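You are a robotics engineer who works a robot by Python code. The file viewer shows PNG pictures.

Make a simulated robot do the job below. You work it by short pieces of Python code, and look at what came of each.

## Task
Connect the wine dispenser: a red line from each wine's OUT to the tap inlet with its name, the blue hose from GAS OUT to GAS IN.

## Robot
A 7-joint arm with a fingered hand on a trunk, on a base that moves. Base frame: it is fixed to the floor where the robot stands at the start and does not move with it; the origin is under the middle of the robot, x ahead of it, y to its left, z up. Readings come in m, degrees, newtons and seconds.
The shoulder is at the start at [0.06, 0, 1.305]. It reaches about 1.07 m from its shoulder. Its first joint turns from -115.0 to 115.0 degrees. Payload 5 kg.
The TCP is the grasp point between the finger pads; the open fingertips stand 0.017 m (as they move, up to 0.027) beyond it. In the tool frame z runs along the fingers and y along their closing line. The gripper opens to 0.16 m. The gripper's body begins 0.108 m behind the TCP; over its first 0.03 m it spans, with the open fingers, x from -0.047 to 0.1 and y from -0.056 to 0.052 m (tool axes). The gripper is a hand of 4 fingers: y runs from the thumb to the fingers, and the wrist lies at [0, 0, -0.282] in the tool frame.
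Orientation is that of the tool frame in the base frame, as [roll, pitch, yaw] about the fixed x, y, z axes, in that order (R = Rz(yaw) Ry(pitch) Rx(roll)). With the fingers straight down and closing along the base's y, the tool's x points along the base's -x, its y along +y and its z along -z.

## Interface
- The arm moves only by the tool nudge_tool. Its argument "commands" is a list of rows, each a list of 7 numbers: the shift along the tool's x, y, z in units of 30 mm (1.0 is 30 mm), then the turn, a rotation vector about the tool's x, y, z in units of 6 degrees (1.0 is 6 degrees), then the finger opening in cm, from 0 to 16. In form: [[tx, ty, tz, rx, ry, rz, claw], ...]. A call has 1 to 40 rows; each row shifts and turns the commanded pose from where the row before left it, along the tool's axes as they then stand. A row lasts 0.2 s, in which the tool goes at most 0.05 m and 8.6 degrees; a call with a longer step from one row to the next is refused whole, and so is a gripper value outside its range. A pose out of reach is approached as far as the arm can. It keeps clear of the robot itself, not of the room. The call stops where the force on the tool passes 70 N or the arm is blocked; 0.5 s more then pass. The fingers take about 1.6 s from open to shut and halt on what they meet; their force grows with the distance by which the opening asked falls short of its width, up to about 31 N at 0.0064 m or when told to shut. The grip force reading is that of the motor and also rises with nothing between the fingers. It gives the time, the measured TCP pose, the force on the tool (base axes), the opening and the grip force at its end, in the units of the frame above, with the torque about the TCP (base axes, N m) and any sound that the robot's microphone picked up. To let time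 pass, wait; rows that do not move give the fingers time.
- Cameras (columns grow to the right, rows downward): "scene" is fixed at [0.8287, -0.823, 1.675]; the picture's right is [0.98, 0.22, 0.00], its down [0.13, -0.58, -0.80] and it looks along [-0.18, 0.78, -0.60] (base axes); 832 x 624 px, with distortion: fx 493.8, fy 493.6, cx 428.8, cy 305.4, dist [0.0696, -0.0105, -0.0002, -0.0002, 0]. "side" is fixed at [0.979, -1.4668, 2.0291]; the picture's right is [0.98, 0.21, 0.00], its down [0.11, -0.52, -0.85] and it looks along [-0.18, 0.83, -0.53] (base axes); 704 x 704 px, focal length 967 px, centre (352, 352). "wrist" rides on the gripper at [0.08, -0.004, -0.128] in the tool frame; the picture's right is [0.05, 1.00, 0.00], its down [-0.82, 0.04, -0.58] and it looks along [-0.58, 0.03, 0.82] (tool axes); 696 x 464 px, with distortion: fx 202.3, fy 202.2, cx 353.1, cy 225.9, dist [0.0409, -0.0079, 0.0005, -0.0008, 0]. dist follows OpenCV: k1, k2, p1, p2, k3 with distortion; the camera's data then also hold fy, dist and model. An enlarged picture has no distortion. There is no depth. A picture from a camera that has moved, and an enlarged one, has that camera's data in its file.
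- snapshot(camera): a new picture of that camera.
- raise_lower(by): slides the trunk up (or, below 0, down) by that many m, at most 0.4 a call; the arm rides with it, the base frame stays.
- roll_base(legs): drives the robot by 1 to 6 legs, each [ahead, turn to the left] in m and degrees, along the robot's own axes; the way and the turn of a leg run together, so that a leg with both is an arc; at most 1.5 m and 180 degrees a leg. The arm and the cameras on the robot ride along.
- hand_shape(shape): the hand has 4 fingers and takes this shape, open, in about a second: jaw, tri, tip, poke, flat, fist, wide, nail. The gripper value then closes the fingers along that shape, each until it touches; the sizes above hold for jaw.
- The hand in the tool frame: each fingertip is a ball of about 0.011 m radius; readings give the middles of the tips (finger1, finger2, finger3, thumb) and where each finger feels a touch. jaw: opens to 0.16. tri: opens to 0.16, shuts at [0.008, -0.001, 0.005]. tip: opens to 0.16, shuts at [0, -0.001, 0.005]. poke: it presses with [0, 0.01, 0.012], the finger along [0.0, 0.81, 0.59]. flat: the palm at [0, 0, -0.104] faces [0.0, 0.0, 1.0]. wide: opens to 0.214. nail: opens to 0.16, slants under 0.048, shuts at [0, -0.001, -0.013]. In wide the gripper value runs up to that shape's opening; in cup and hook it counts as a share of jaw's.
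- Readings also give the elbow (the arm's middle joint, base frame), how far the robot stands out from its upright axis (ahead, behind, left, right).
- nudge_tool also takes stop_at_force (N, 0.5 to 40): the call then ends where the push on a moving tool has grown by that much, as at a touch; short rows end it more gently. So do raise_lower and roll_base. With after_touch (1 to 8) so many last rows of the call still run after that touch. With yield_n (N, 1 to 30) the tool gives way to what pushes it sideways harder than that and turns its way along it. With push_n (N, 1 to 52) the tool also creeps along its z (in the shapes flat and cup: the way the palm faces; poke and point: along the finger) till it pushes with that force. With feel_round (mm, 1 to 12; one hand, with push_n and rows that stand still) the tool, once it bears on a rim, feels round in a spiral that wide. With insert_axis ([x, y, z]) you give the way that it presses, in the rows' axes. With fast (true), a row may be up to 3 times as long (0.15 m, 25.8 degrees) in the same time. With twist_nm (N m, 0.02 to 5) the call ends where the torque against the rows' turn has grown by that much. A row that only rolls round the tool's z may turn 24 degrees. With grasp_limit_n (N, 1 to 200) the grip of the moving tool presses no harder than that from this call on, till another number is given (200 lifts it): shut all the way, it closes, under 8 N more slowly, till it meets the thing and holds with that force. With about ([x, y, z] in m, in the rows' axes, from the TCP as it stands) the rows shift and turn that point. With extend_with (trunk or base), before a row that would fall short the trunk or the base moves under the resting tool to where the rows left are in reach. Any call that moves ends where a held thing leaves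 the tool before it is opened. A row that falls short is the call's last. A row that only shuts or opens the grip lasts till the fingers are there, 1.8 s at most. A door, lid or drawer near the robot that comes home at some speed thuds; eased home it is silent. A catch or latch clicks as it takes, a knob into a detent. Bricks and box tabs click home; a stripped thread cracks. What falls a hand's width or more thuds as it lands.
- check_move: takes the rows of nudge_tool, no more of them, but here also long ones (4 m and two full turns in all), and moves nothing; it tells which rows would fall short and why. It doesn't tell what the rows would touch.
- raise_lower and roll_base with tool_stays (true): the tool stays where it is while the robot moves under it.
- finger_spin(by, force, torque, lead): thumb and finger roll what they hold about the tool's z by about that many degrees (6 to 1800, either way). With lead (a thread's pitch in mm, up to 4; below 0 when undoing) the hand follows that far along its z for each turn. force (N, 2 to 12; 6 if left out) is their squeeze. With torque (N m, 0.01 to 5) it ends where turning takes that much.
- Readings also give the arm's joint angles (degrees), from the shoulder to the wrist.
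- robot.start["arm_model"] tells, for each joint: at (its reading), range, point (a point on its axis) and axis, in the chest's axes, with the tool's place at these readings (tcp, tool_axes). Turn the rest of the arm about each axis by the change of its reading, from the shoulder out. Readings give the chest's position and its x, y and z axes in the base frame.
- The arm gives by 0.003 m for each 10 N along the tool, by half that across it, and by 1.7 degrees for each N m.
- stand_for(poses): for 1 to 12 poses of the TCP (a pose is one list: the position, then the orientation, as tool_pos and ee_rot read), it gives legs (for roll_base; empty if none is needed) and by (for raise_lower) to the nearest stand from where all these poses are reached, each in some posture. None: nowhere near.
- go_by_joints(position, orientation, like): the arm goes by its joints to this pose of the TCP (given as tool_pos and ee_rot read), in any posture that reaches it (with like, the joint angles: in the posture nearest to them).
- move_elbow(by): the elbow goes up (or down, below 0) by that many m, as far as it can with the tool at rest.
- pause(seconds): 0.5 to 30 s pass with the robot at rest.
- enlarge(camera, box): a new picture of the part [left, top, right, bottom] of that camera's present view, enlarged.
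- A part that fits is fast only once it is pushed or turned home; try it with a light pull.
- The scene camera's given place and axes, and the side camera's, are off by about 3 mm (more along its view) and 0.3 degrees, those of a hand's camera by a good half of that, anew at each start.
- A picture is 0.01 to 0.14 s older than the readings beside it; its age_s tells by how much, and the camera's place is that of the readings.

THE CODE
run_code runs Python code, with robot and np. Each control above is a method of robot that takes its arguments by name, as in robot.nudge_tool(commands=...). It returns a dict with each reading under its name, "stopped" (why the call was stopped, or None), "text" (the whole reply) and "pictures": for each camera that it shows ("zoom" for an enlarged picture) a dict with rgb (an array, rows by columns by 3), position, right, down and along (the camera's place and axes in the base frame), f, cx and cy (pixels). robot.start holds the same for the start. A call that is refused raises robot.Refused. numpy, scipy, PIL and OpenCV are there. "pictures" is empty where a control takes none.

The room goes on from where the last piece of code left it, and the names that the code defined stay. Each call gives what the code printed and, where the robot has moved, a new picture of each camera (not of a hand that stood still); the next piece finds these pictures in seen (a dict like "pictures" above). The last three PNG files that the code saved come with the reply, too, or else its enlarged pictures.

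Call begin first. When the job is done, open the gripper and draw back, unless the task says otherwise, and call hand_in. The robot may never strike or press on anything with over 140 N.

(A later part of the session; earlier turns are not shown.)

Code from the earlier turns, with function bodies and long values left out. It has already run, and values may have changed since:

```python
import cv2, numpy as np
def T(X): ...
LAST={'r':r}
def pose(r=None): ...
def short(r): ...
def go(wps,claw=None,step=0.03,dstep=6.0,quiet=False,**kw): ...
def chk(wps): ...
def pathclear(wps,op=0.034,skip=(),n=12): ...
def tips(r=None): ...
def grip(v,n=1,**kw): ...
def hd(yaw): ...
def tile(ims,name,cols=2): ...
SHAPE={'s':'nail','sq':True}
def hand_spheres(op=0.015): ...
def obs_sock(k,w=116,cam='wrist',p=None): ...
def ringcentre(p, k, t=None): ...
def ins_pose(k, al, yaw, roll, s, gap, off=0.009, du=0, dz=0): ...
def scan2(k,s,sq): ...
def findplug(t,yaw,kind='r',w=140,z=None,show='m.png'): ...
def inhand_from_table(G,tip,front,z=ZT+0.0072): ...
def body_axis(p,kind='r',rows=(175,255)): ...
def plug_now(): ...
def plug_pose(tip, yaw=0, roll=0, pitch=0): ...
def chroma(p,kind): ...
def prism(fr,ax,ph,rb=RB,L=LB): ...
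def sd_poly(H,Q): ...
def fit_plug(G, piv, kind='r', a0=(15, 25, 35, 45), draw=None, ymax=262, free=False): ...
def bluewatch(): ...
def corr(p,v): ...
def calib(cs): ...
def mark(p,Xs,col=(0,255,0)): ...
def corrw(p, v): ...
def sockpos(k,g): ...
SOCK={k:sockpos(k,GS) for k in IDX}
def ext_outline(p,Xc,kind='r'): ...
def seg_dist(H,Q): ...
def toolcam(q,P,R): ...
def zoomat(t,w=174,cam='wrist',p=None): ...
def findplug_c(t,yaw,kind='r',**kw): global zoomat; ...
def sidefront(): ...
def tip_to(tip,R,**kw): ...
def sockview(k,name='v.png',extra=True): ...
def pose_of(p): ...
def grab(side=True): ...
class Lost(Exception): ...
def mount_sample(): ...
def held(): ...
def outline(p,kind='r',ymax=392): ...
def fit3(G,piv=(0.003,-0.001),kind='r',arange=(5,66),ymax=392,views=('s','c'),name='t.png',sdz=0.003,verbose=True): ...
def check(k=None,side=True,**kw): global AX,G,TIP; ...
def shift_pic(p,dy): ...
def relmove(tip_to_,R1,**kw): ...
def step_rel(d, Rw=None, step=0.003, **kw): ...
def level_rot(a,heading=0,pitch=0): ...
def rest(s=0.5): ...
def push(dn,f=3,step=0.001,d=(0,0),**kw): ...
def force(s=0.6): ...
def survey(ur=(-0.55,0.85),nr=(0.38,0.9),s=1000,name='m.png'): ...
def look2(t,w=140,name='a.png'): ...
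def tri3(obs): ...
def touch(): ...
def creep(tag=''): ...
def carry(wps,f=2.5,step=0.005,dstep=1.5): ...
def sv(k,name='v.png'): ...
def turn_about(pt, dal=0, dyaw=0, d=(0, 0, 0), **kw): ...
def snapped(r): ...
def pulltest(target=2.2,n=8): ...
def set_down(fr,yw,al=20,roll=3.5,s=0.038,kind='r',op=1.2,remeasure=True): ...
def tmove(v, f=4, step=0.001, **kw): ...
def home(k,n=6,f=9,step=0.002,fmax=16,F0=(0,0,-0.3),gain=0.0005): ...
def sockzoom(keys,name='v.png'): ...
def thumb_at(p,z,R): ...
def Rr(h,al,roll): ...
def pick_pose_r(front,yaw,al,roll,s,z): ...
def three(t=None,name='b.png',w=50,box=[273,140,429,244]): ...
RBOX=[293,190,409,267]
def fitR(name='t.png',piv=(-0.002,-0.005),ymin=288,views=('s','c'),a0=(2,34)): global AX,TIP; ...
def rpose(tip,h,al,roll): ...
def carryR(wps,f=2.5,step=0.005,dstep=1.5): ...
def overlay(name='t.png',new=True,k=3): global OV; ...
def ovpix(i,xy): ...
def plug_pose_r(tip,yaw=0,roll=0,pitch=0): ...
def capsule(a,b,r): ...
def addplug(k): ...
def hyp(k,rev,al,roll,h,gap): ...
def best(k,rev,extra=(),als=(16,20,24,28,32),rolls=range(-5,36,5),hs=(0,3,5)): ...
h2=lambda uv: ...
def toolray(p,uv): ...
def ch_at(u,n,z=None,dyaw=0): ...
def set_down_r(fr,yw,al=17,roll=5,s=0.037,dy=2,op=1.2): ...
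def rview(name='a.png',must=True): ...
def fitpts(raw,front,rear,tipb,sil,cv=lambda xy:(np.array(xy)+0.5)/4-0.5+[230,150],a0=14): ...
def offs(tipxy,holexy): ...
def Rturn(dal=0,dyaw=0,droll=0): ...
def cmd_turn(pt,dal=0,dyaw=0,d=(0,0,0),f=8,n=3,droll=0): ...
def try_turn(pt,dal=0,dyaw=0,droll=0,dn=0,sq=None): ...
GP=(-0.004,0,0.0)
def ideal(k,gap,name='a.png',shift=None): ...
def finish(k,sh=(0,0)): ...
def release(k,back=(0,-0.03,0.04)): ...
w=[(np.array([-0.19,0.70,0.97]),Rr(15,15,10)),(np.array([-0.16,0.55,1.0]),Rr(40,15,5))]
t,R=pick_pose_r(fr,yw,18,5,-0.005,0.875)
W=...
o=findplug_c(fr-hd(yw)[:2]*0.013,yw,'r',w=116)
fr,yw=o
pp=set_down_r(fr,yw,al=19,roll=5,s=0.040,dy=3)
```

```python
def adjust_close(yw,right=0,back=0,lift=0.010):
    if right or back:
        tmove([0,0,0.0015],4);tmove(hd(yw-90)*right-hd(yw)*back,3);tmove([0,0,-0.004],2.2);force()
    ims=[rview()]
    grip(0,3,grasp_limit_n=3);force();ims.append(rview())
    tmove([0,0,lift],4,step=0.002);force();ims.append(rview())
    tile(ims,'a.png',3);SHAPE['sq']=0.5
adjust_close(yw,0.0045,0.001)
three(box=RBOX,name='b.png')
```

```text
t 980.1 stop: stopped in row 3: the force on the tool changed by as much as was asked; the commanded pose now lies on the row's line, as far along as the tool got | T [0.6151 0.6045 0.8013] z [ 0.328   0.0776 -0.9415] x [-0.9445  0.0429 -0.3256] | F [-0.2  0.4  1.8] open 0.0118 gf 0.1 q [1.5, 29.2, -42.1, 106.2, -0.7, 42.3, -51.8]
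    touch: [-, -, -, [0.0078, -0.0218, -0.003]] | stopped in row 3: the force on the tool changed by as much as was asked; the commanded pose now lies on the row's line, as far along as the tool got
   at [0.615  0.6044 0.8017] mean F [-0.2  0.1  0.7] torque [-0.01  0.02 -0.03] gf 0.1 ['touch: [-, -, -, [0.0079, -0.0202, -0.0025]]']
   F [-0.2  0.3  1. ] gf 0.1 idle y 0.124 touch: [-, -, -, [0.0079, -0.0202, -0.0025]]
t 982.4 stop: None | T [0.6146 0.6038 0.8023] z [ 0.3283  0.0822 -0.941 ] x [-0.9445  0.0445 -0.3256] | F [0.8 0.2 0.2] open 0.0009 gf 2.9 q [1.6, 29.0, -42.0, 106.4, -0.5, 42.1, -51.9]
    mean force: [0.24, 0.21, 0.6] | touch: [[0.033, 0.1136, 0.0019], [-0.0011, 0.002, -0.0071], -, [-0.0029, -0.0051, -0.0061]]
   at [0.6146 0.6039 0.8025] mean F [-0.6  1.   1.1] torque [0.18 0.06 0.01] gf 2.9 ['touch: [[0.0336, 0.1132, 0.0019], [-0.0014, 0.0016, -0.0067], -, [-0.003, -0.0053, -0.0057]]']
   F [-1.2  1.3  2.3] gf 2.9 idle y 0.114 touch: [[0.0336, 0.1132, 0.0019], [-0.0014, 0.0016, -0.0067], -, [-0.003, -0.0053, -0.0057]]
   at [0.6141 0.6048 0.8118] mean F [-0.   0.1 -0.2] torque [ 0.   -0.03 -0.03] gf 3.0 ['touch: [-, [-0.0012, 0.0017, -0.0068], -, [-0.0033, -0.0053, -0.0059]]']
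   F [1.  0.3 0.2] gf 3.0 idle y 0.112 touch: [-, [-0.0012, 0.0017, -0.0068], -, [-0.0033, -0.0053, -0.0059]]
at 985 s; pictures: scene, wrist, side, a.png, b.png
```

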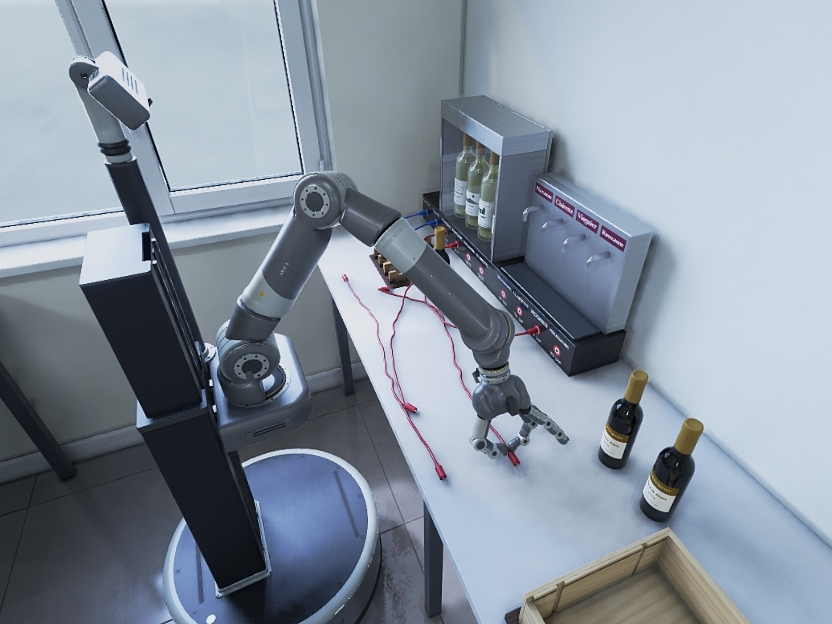

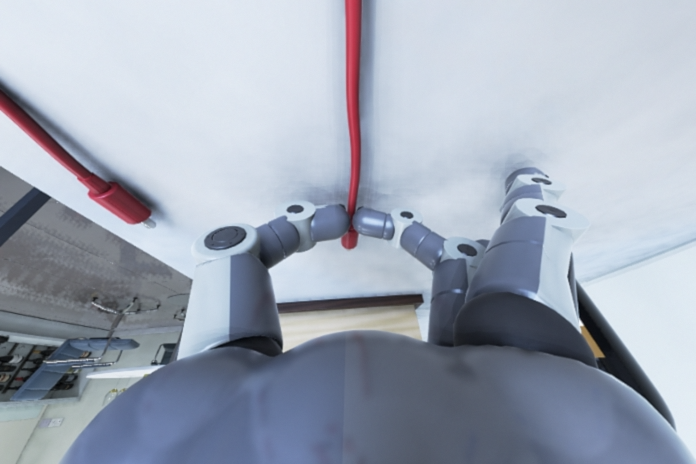

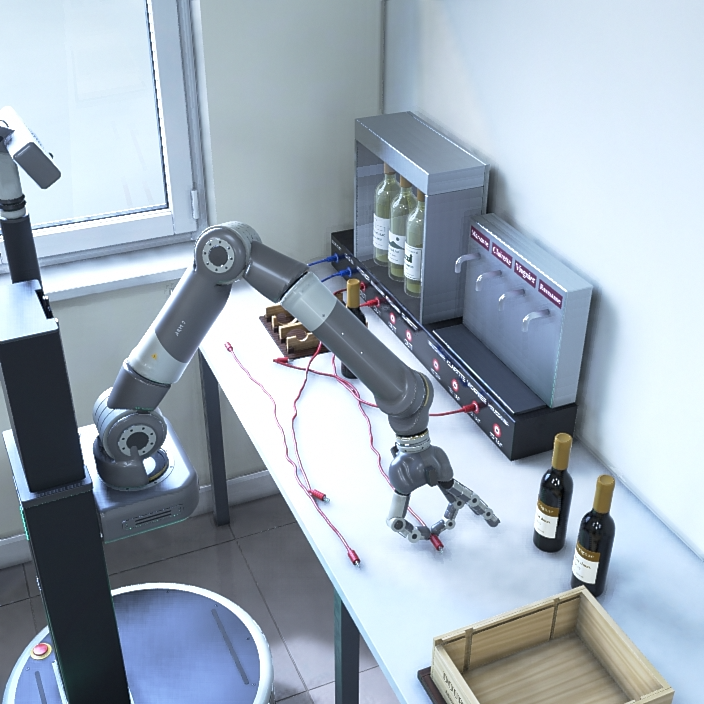

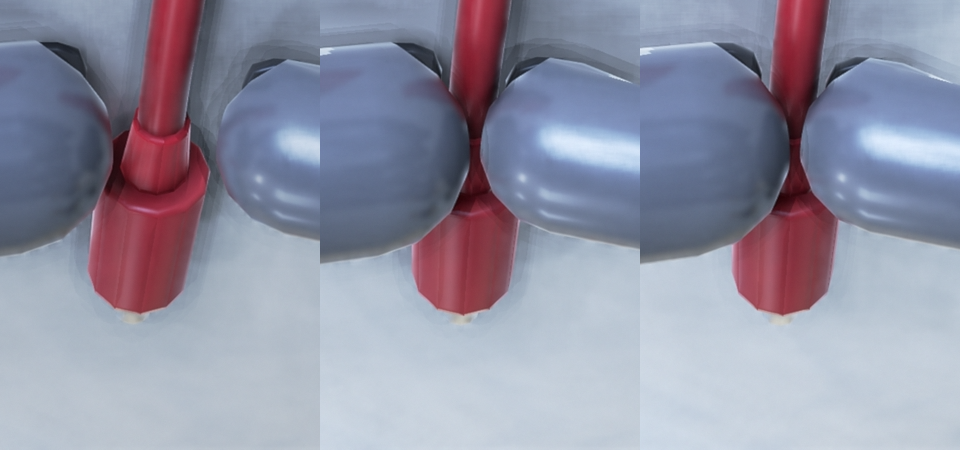

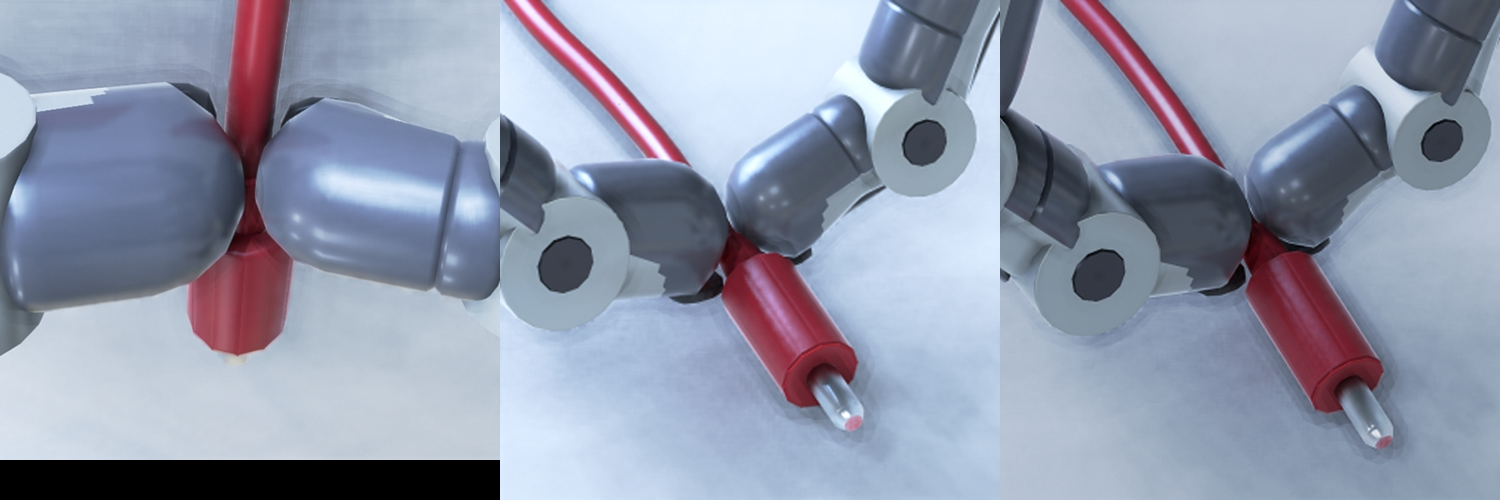

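```python
tmove([-0.003,0,0.012],3,step=0.003);grip(0,2,grasp_limit_n=5)
al=np.radians(19);AX=np.array([-np.cos(al),-0.01,np.sin(al)]);AX/=np.linalg.norm(AX);TIP=np.array([-0.0478,-0.0012,0.0150])
SHAPE['sq']=True
W=[(np.array([0.585,0.615,0.835]),Rr(-65,21,10)),
   (np.array([0.54,0.64,0.84]),Rr(-30,22,10)),
   (np.array([0.46,0.655,0.84]),Rr(5,22,10)),
   (np.array([0.36,0.66,0.84]),Rr(25,22,10))]
pathclear(W,0.0);chk(W)
ims=carryR(W,step=0.006,dstep=2);tile(ims,'a.png',4);short(LAST['r']);survey()
```

```text
t 986.9 stop: None | T [0.6103 0.6047 0.825 ] z [ 0.3298  0.0769 -0.9409] x [-0.9439  0.0445 -0.3272] | F [-0.1  0.1 -0.9] open 0.0008 gf 3.2 q [-0.2, 27.1, -43.4, 105.6, -3.3, 45.4, -51.4]
    mean force: [0.01, -0.22, -0.39] | touch: [-, [-0.0012, 0.0021, -0.0061], -, [-0.0032, -0.005, -0.006]]
clear [(9.2, 'table', 'f1'), (26.7, 'table', 'f1'), (31.3, 'table', 'f1'), (31.3, 'table', 'f1')]
every row is in reach
fingertips at the last pose, as now bent (base frame): [[0.636, 0.118, 0.853], [0.738, 0.089, 0.852], [0.668, 0.164, 0.874], [0.759, 0.076, 0.85]]
[0.584 0.615 0.833]   F [-0.5 -1.1 -0.8] gf 2.2 idle y 0.111 touch: [-, [-0.0006, 0.0009, -0.0067], -, [-0.0032, -0.0046, -0.0061]]
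[0.542 0.639 0.84 ]   F [ 0.6 -0.8 -0.4] gf 3.0 idle y 0.111 touch: [-, [-0.001, 0.0006, -0.0074], -, [-0.0031, -0.0051, -0.0059]]
[0.457 0.656 0.842]   F [0.6 0.8 0.5] gf 3.1 idle y 0.111 touch: [-, [-0.0016, 0.0009, -0.0053], -, [-0.0048, -0.0044, -0.0061]]
[0.362 0.66  0.84 ]   F [-0.9  1.3  0. ] gf 2.5 idle y 0.111 touch: [-, [-0.0027, 0.0009, -0.0054], -, [-0.0041, -0.0047, -0.0058]]
t 1002.8 stop: None | T [0.3619 0.6601 0.8398] z [-0.3015  0.2707 -0.9142] x [ 0.3304 -0.8698 -0.3665] | F [-0.9  1.3  0. ] open 0.0007 gf 2.5 q [31.9, 16.5, 5.0, 111.4, 13.8, 57.0, -171.9]
    touch: [-, [-0.0027, 0.0009, -0.0054], -, [-0.0041, -0.0047, -0.0058]]
at 1003 s; pictures: scene, wrist, side, a.png, m.png
```

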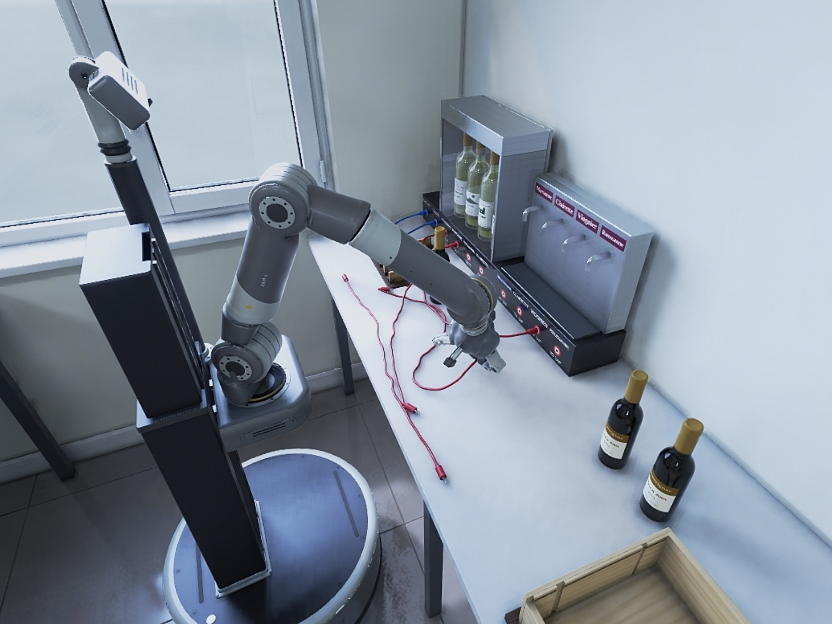

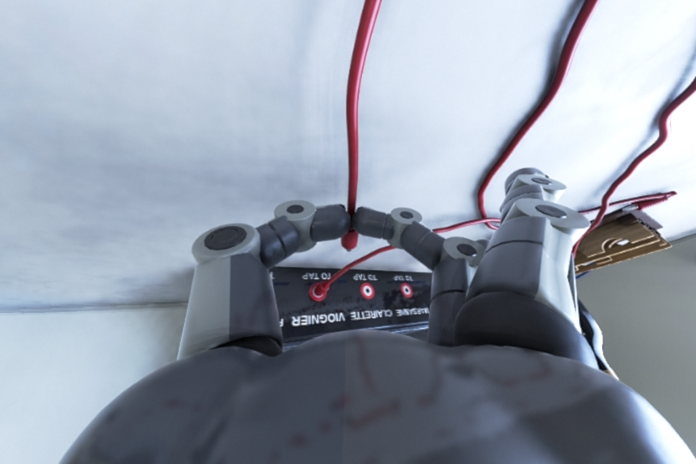

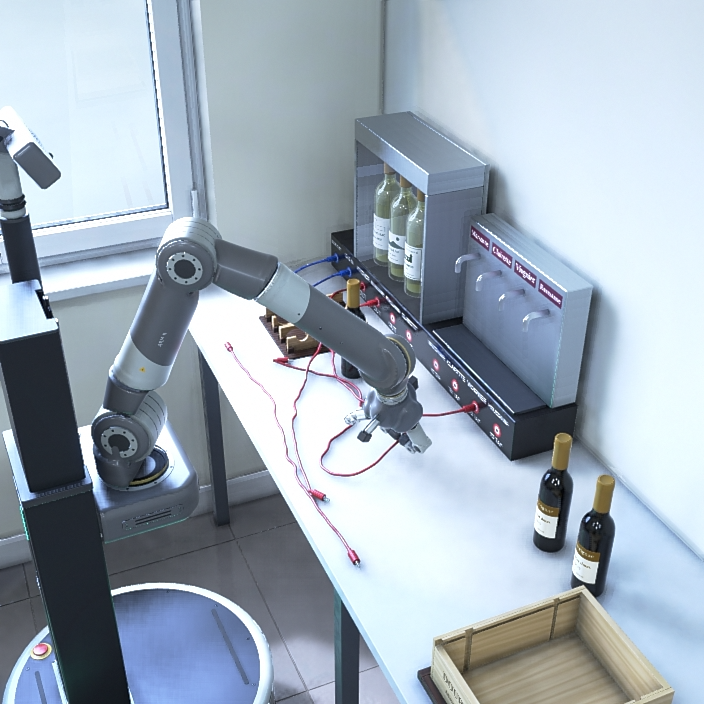

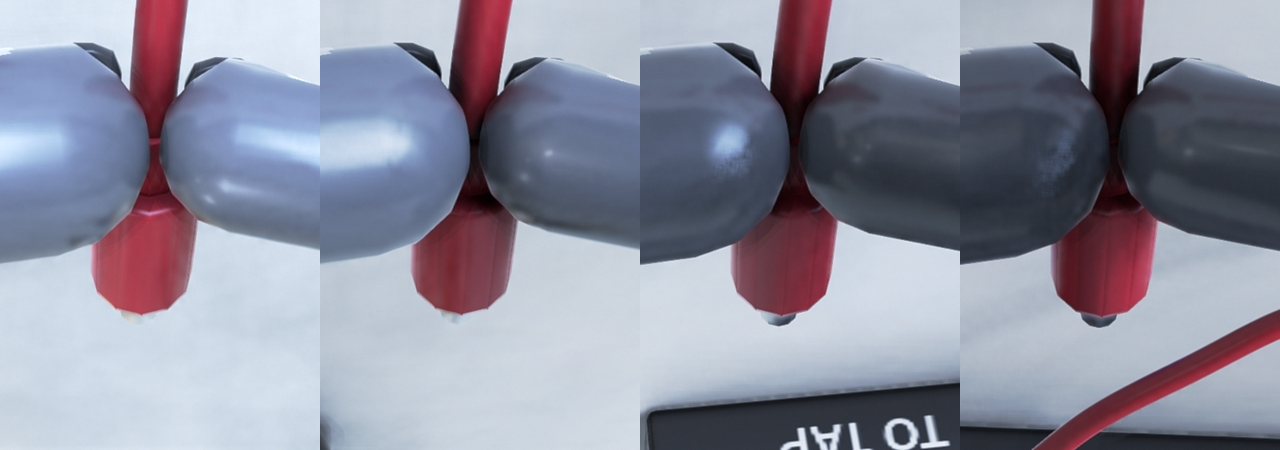

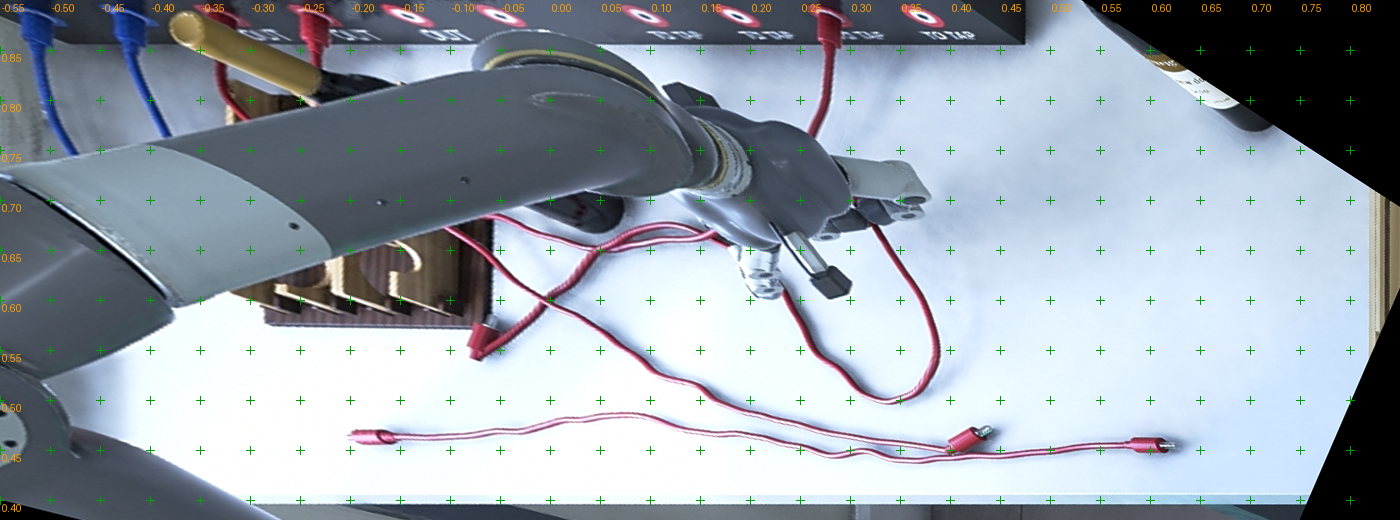

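```python
SHAPE['sq']=0.5
al=np.radians(17.5);AX=np.array([-np.cos(al),-0.03,np.sin(al)]);AX/=np.linalg.norm(AX);TIP=np.array([-0.0490,-0.0022,0.0140])
W=[(np.array([0.285,0.705,0.848]),Rr(17,22,10)),
   (np.array([0.24,0.76,0.845]),Rr(7,20,10)),
   plug_pose_r(SOCK['CT']+[0,-0.018,0],0.5,10,0),plug_pose_r(SOCK['CT']+[0,-0.007,0],0.5,10,0)]
pathclear(W,0.0);chk(W)
ims=carryR(W[:3],step=0.005,dstep=2)+carryR(W[3:],step=0.002);tile(ims,'a.png',4);force();short(LAST['r'])
print(plug_now());overlay()
```

```text
clear [(38.1, 'table', 'thumb'), (43.5, 'table', 'thumb'), (34.6, 'panel', 'f3'), (23.6, 'panel', 'f3')]
every row is in reach
fingertips at the last pose, as now bent (base frame): [[0.694, 0.344, 0.851], [0.778, 0.279, 0.848], [0.741, 0.376, 0.869], [0.792, 0.259, 0.847]]
[0.285 0.705 0.848]   F [-0.4 -0.8 -0.2] gf 2.7 idle y 0.111 touch: [-, [-0.0032, 0.0004, -0.0052], -, [-0.003, -0.0046, -0.006]]
[0.24  0.76  0.845]   F [-0.7  0.7 -0.5] gf 2.3 idle y 0.111 touch: [-, [-0.0027, 0.0017, -0.0053], -, [-0.0022, -0.005, -0.0071]]
[0.23  0.788 0.836]   F [ 0.3  0.2 -0.2] gf 2.7 idle y 0.111 touch: [-, [-0.0026, 0.0013, -0.005], -, [-0.0015, -0.005, -0.007]]
[0.231 0.8   0.835]   F [ 0.3  0.6 -0.3] gf 2.8 idle y 0.111 touch: [-, [-0.0033, 0.0014, -0.0051], -, [-0.0019, -0.0053, -0.0071]]
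   at [0.2311 0.7999 0.8345] mean F [-0.2  0.2 -0.4] torque [ 0.02 -0.01  0.04] gf 2.9 ['touch: [-, [-0.0028, 0.0006, -0.0058], -, [-0.0014, -0.0058, -0.0071]]']
t 1014.5 stop: None | T [0.2311 0.7999 0.8345] z [-0.1759  0.2953 -0.9391] x [-0.015  -0.9546 -0.2974] | F [0.1 0.  0. ] open 0.0007 gf 2.9 q [6.9, 27.6, 0.8, 93.9, 3.1, 50.1, -118.6]
    mean force: [0.04, 0.25, -0.44] | touch: [-, [-0.0028, 0.0006, -0.0058], -, [-0.0014, -0.0058, -0.0071]]
(array([0.2315, 0.8509, 0.8355]), array([-0.0091,  1.    , -0.0039]))
at 1014 s; pictures: scene, wrist, side, a.png, t.png
```

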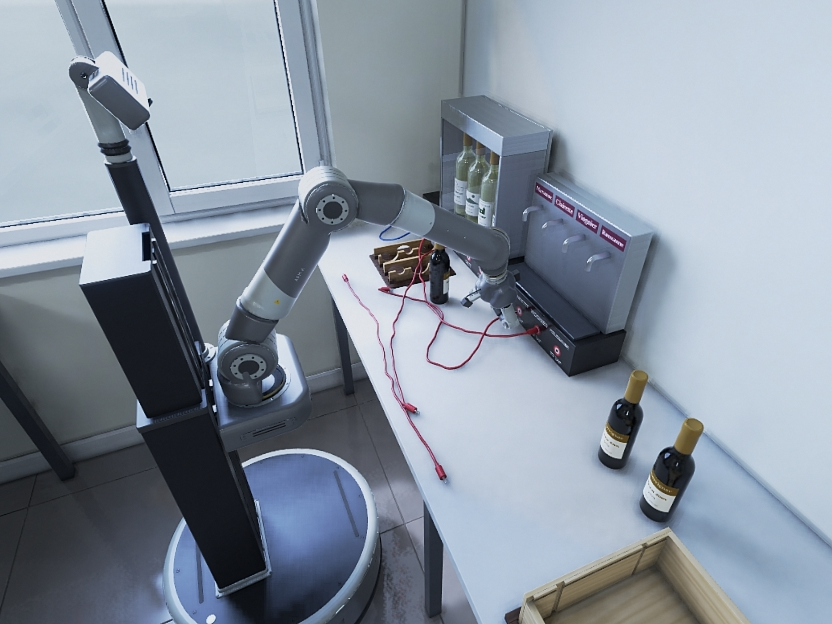

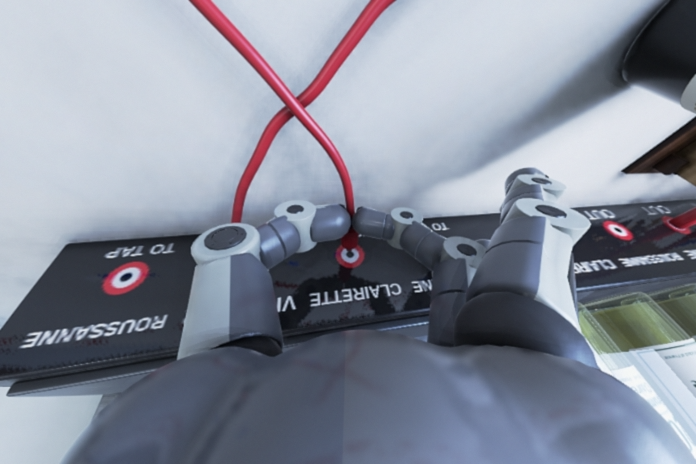

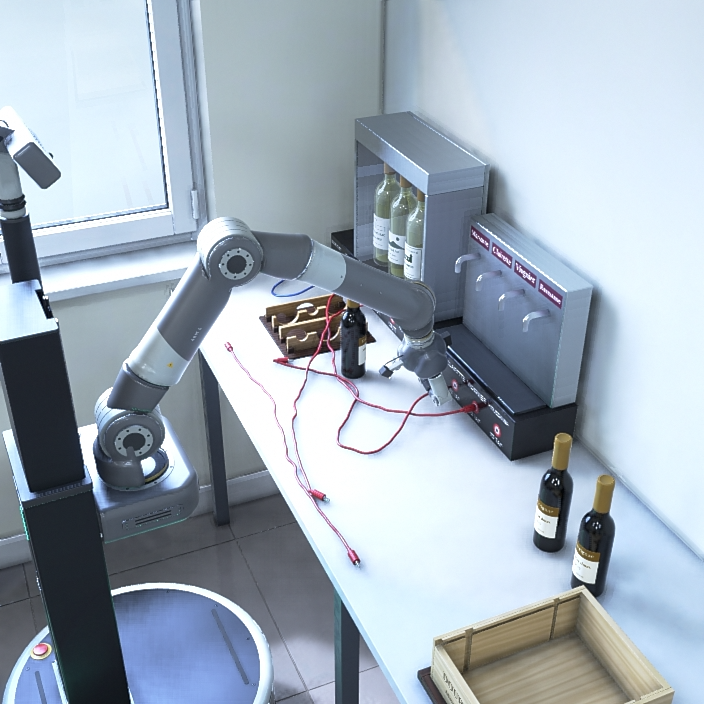

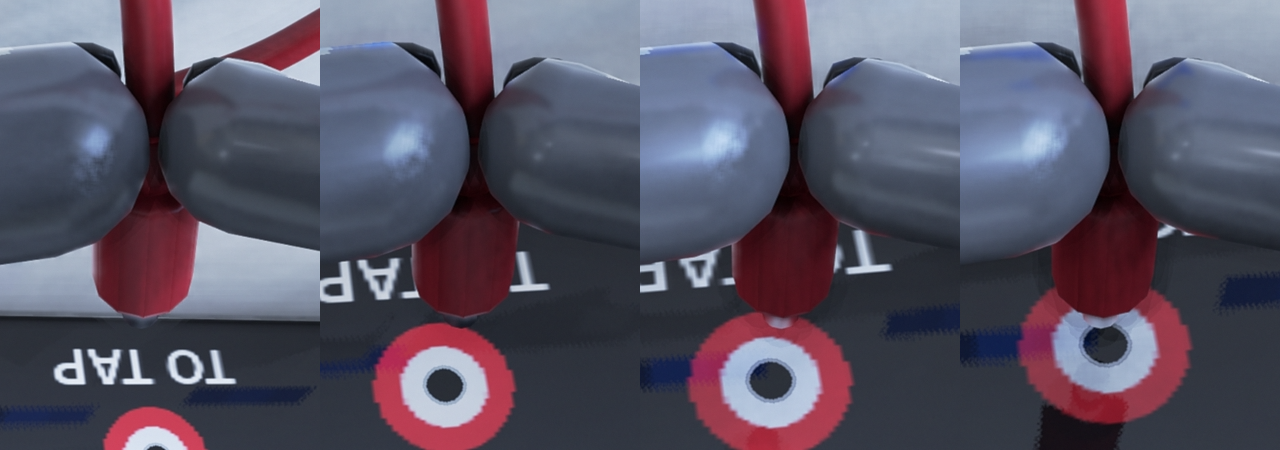

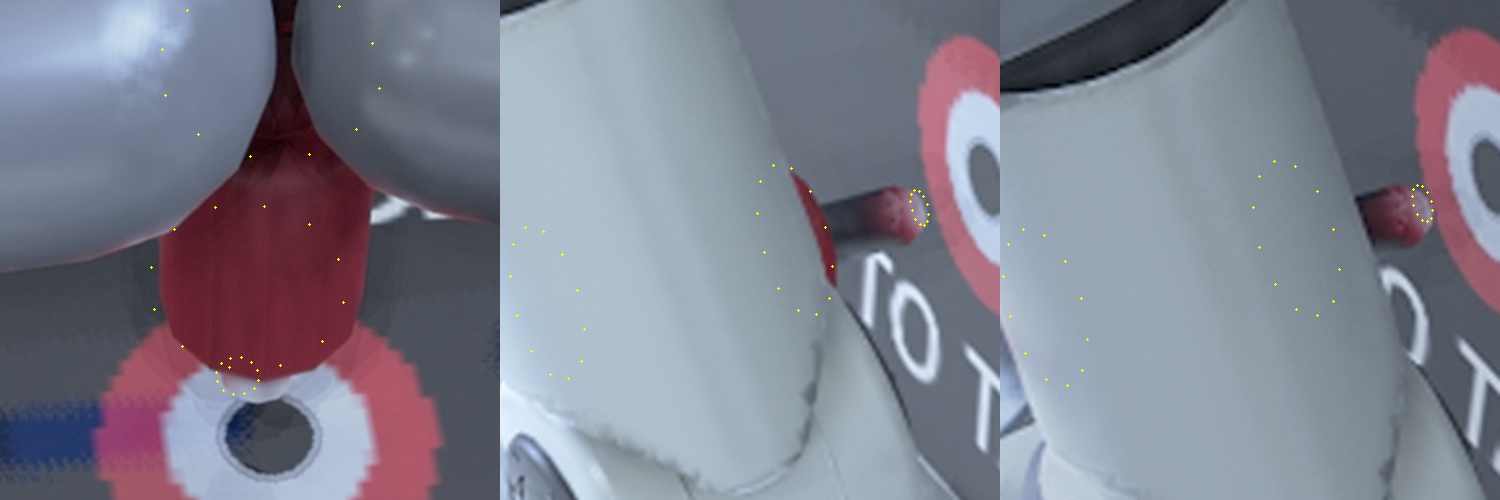

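```python
d=offs([(258,382),(918,211),(1420,209)],[(270,435),(985,178),(1490,176)])
tmove([d[0],d[1]-0.003,d[2]],2,step=0.0008);force();sv('CT')
```

```text
tip [0.2304 0.8515 0.8345] hole [0.229  0.8594 0.8351] d mm [-1.5  8.   0.6] [[0.0, -1.0], [-0.5, -0.5], [0.8, 0.5]]
   at [0.2311 0.8048 0.8358] mean F [0.2 0.1 0.1] torque [ 0.03 -0.01 -0.01] gf 3.0 ['touch: [-, [-0.0035, 0.0014, -0.0048], -, [-0.002, -0.0045, -0.0072]]']
at 1017 s; pictures: scene, wrist, side, v.png
```

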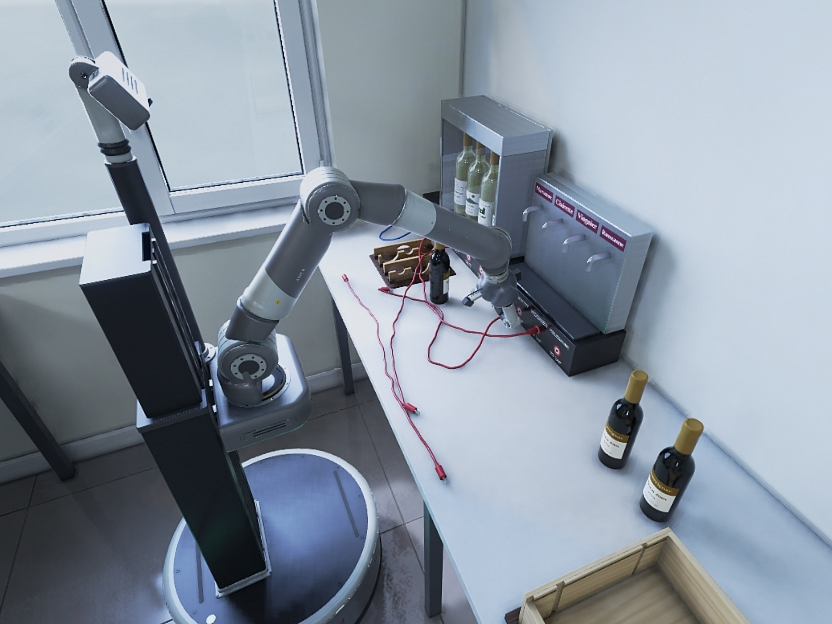

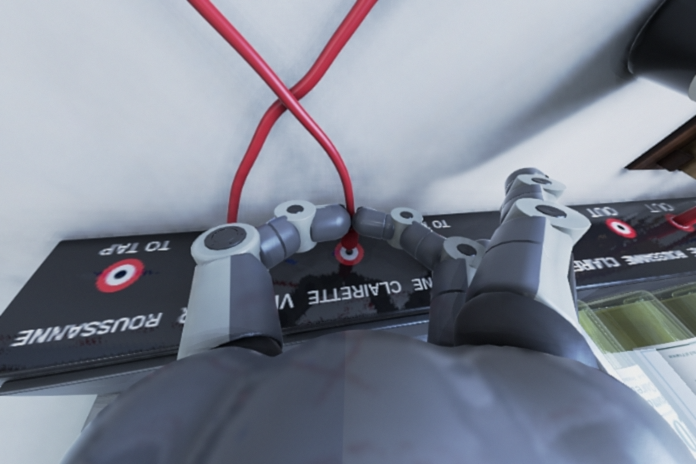

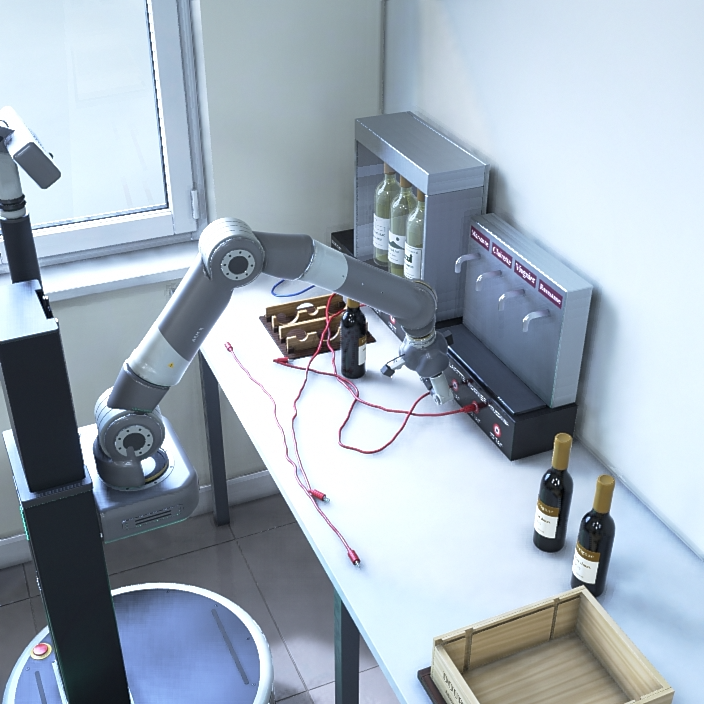

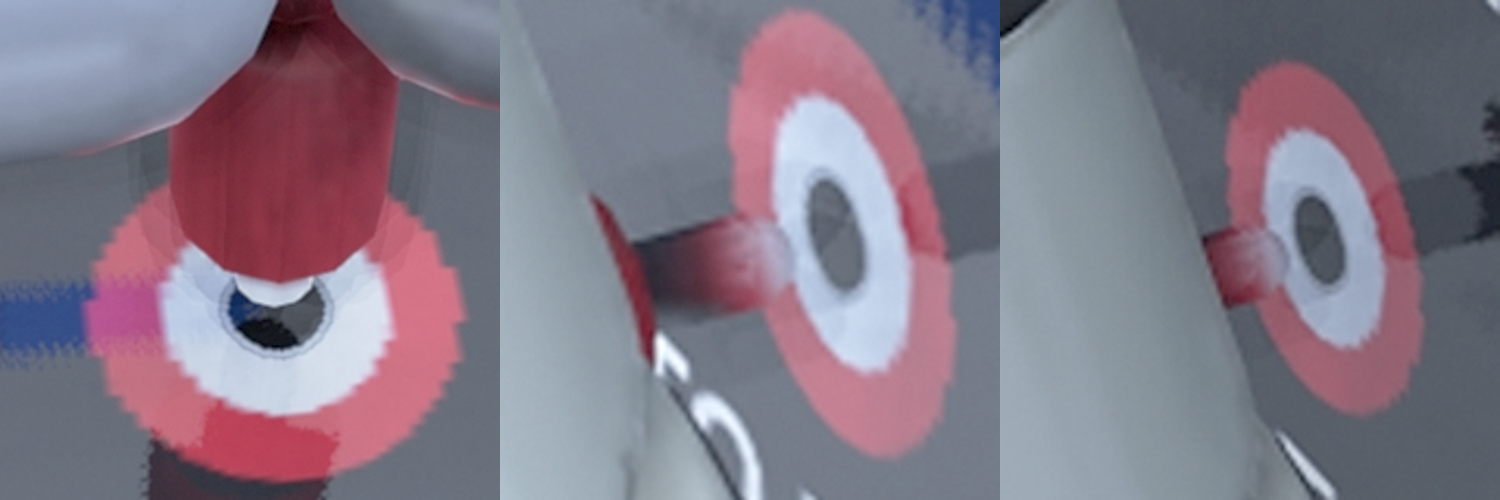

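```python
push(0.008,2.5,step=0.0008,d=(-0.0006,0.0003));force();ideal('CT',0.0095);sv('CT');P,R=pose()
print(try_turn(GP,0,0,0,0.0105,sq=True),try_turn(GP,2,2,0,0.0105,sq=True),tips())
```

```text
t 1020.0 stop: None | T [0.2304 0.8123 0.8347] z [-0.1742  0.2954 -0.9394] x [-0.015  -0.9546 -0.2974] | F [ 1.1 -2.6 -0.2] open 0.0007 gf 2.7 q [6.6, 29.1, 0.7, 91.3, 2.3, 51.3, -118.2]
    touch: [-, [-0.0029, 0.0013, -0.0054], -, [-0.0026, -0.0052, -0.0064]]
   at [0.2304 0.8123 0.8348] mean F [ 0.2 -2.3  0.1] torque [-0.   -0.02 -0.01] gf 5.4 ['touch: [-, [-0.0027, 0.0019, -0.005], -, [-0.0043, -0.0047, -0.0047]]']
ring (np.float64(19.78452692912837), 11, 4, 0.0135)
[(-3.2, 'panel', 'f3'), (12.3, 'tower', 'f3'), (23.4, 'plugVT', 'thumb'), (27.8, 'table', 'f1')] [(0.8, 'panel', 'f3'), (16.2, 'tower', 'f3'), (22.4, 'plugVT', 'thumb'), (26.6, 'table', 'f1')] [[0.1245 0.7798 0.8459]
 [0.2238 0.8087 0.8468]
 [0.1269 0.8375 0.8629]
 [0.2476 0.8086 0.8456]]
at 1021 s; pictures: scene, wrist, side, a.png, v.png
```

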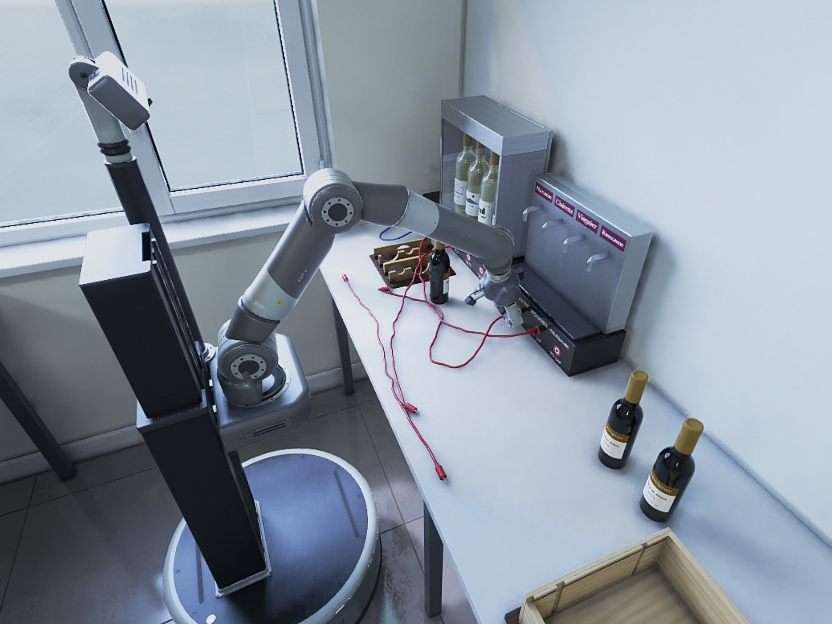

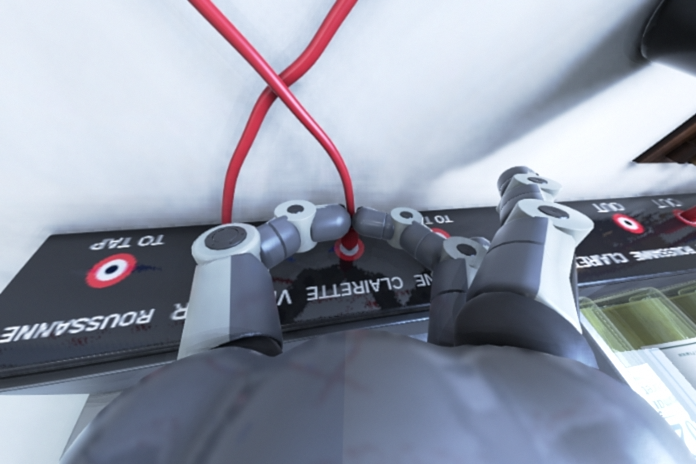

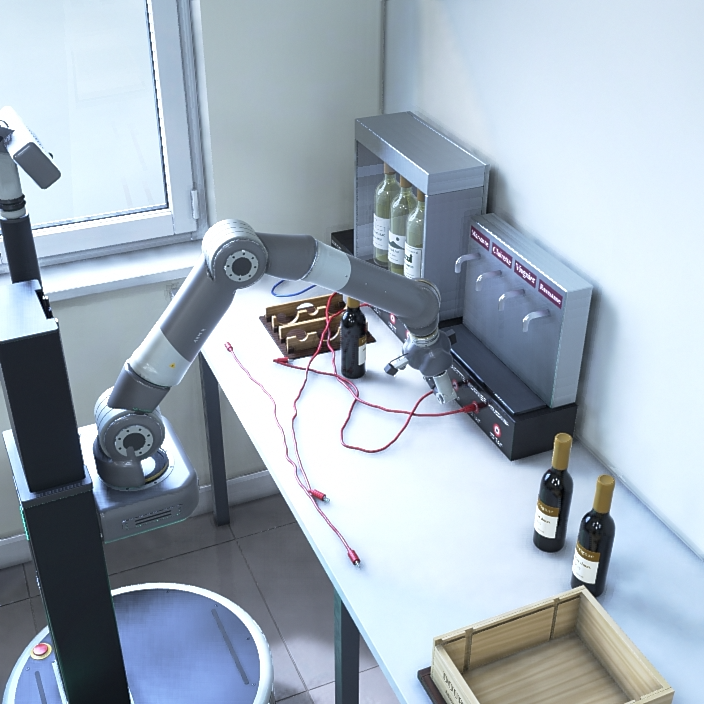

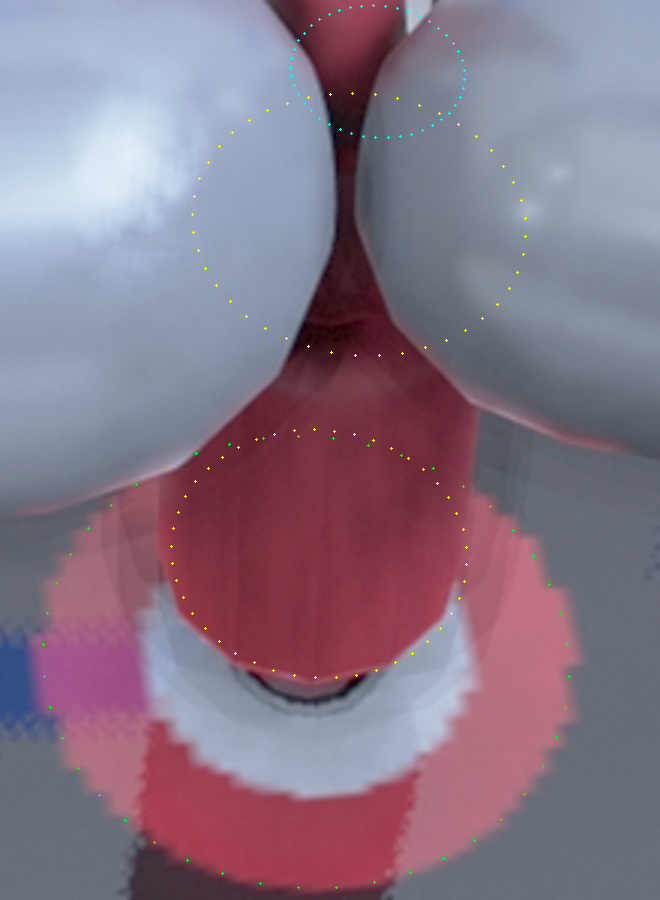

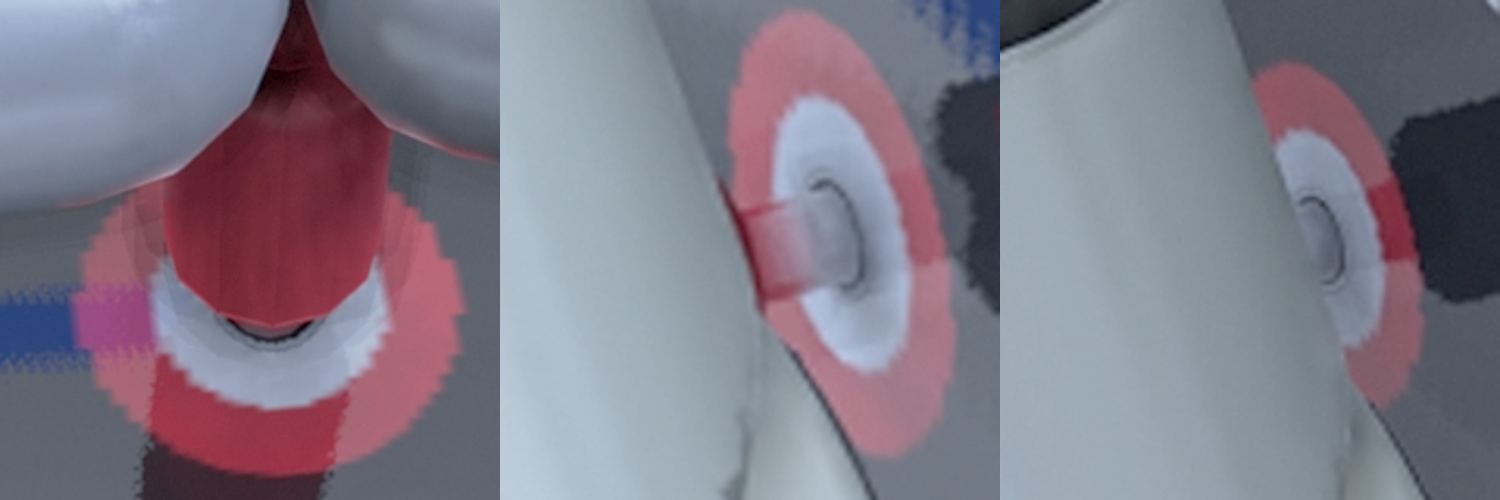

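```python
cmd_turn(GP,3,3,d=(-0.0017,0.0003,-0.0006),f=4,n=4);grip(0,2,grasp_limit_n=8);force()
ok=home('CT',4,gain=0);ideal('CT',0.004);print(tips())
```

```text
t 1022.8 stop: None | T [0.2282 0.8129 0.8372] z [-0.1964  0.3406 -0.9195] x [ 0.0245 -0.9357 -0.3518] | F [ 1.3 -2.4  0. ] open 0.0 gf 7.9 q [8.9, 27.9, 3.1, 94.1, 5.7, 46.5, -121.9]
    mean force: [-1.25, -2.28, -0.46] | touch: [-, [-0.0031, 0.0019, -0.0046], -, [-0.0068, -0.0053, -0.0014]]
   at [0.2281 0.813  0.8371] mean F [ 1.1 -1.9 -0.4] torque [-0.01 -0.02  0.  ] gf 8.2 ['touch: [-, [-0.0033, 0.0016, -0.0044], -, [-0.0064, -0.0061, -0.002]]']
   step [ 0.  2. -0.]   at [0.229  0.8146 0.835 ] mean F [ 1.3 -3.1 -0. ] torque [ 0.04 -0.01 -0.05] gf 8.1 ['touch: [-, [-0.0031, 0.0019, -0.0049], -, [-0.0072, -0.0058, -0.0019]]']
   step [0. 2. 0.]   at [0.2292 0.816  0.835 ] mean F [ 1.  -4.2 -0.2] torque [ 0.01  0.03 -0.04] gf 8.1 ['touch: [-, [-0.0032, 0.0024, -0.0049], -, [-0.0074, -0.0056, -0.0023]]']
   step [0. 2. 0.]   at [0.2292 0.8164 0.8344] mean F [ 1.2 -5.4 -0.3] torque [ 0.02  0.01 -0.05] gf 8.0 ['touch: [-, [-0.0036, 0.0017, -0.004], -, [-0.0077, -0.0057, -0.002]]']
   step [ 0.  2. -0.]   at [0.2284 0.8192 0.8358] mean F [ 0.8 -7.4 -0.4] torque [ 0.05  0.02 -0.07] gf 8.2 ['touch: [-, [-0.0019, 0.001, -0.0052], -, [-0.006, -0.0049, -0.0038]]']
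ring (np.float64(16.016416367131033), 11, 11, 0.014)
[[0.1356 0.7845 0.8374]
 [0.2215 0.8144 0.8486]
 [0.1341 0.8396 0.8583]
 [0.2456 0.8166 0.8456]]
at 1030 s; pictures: scene, wrist, side, a.png
```

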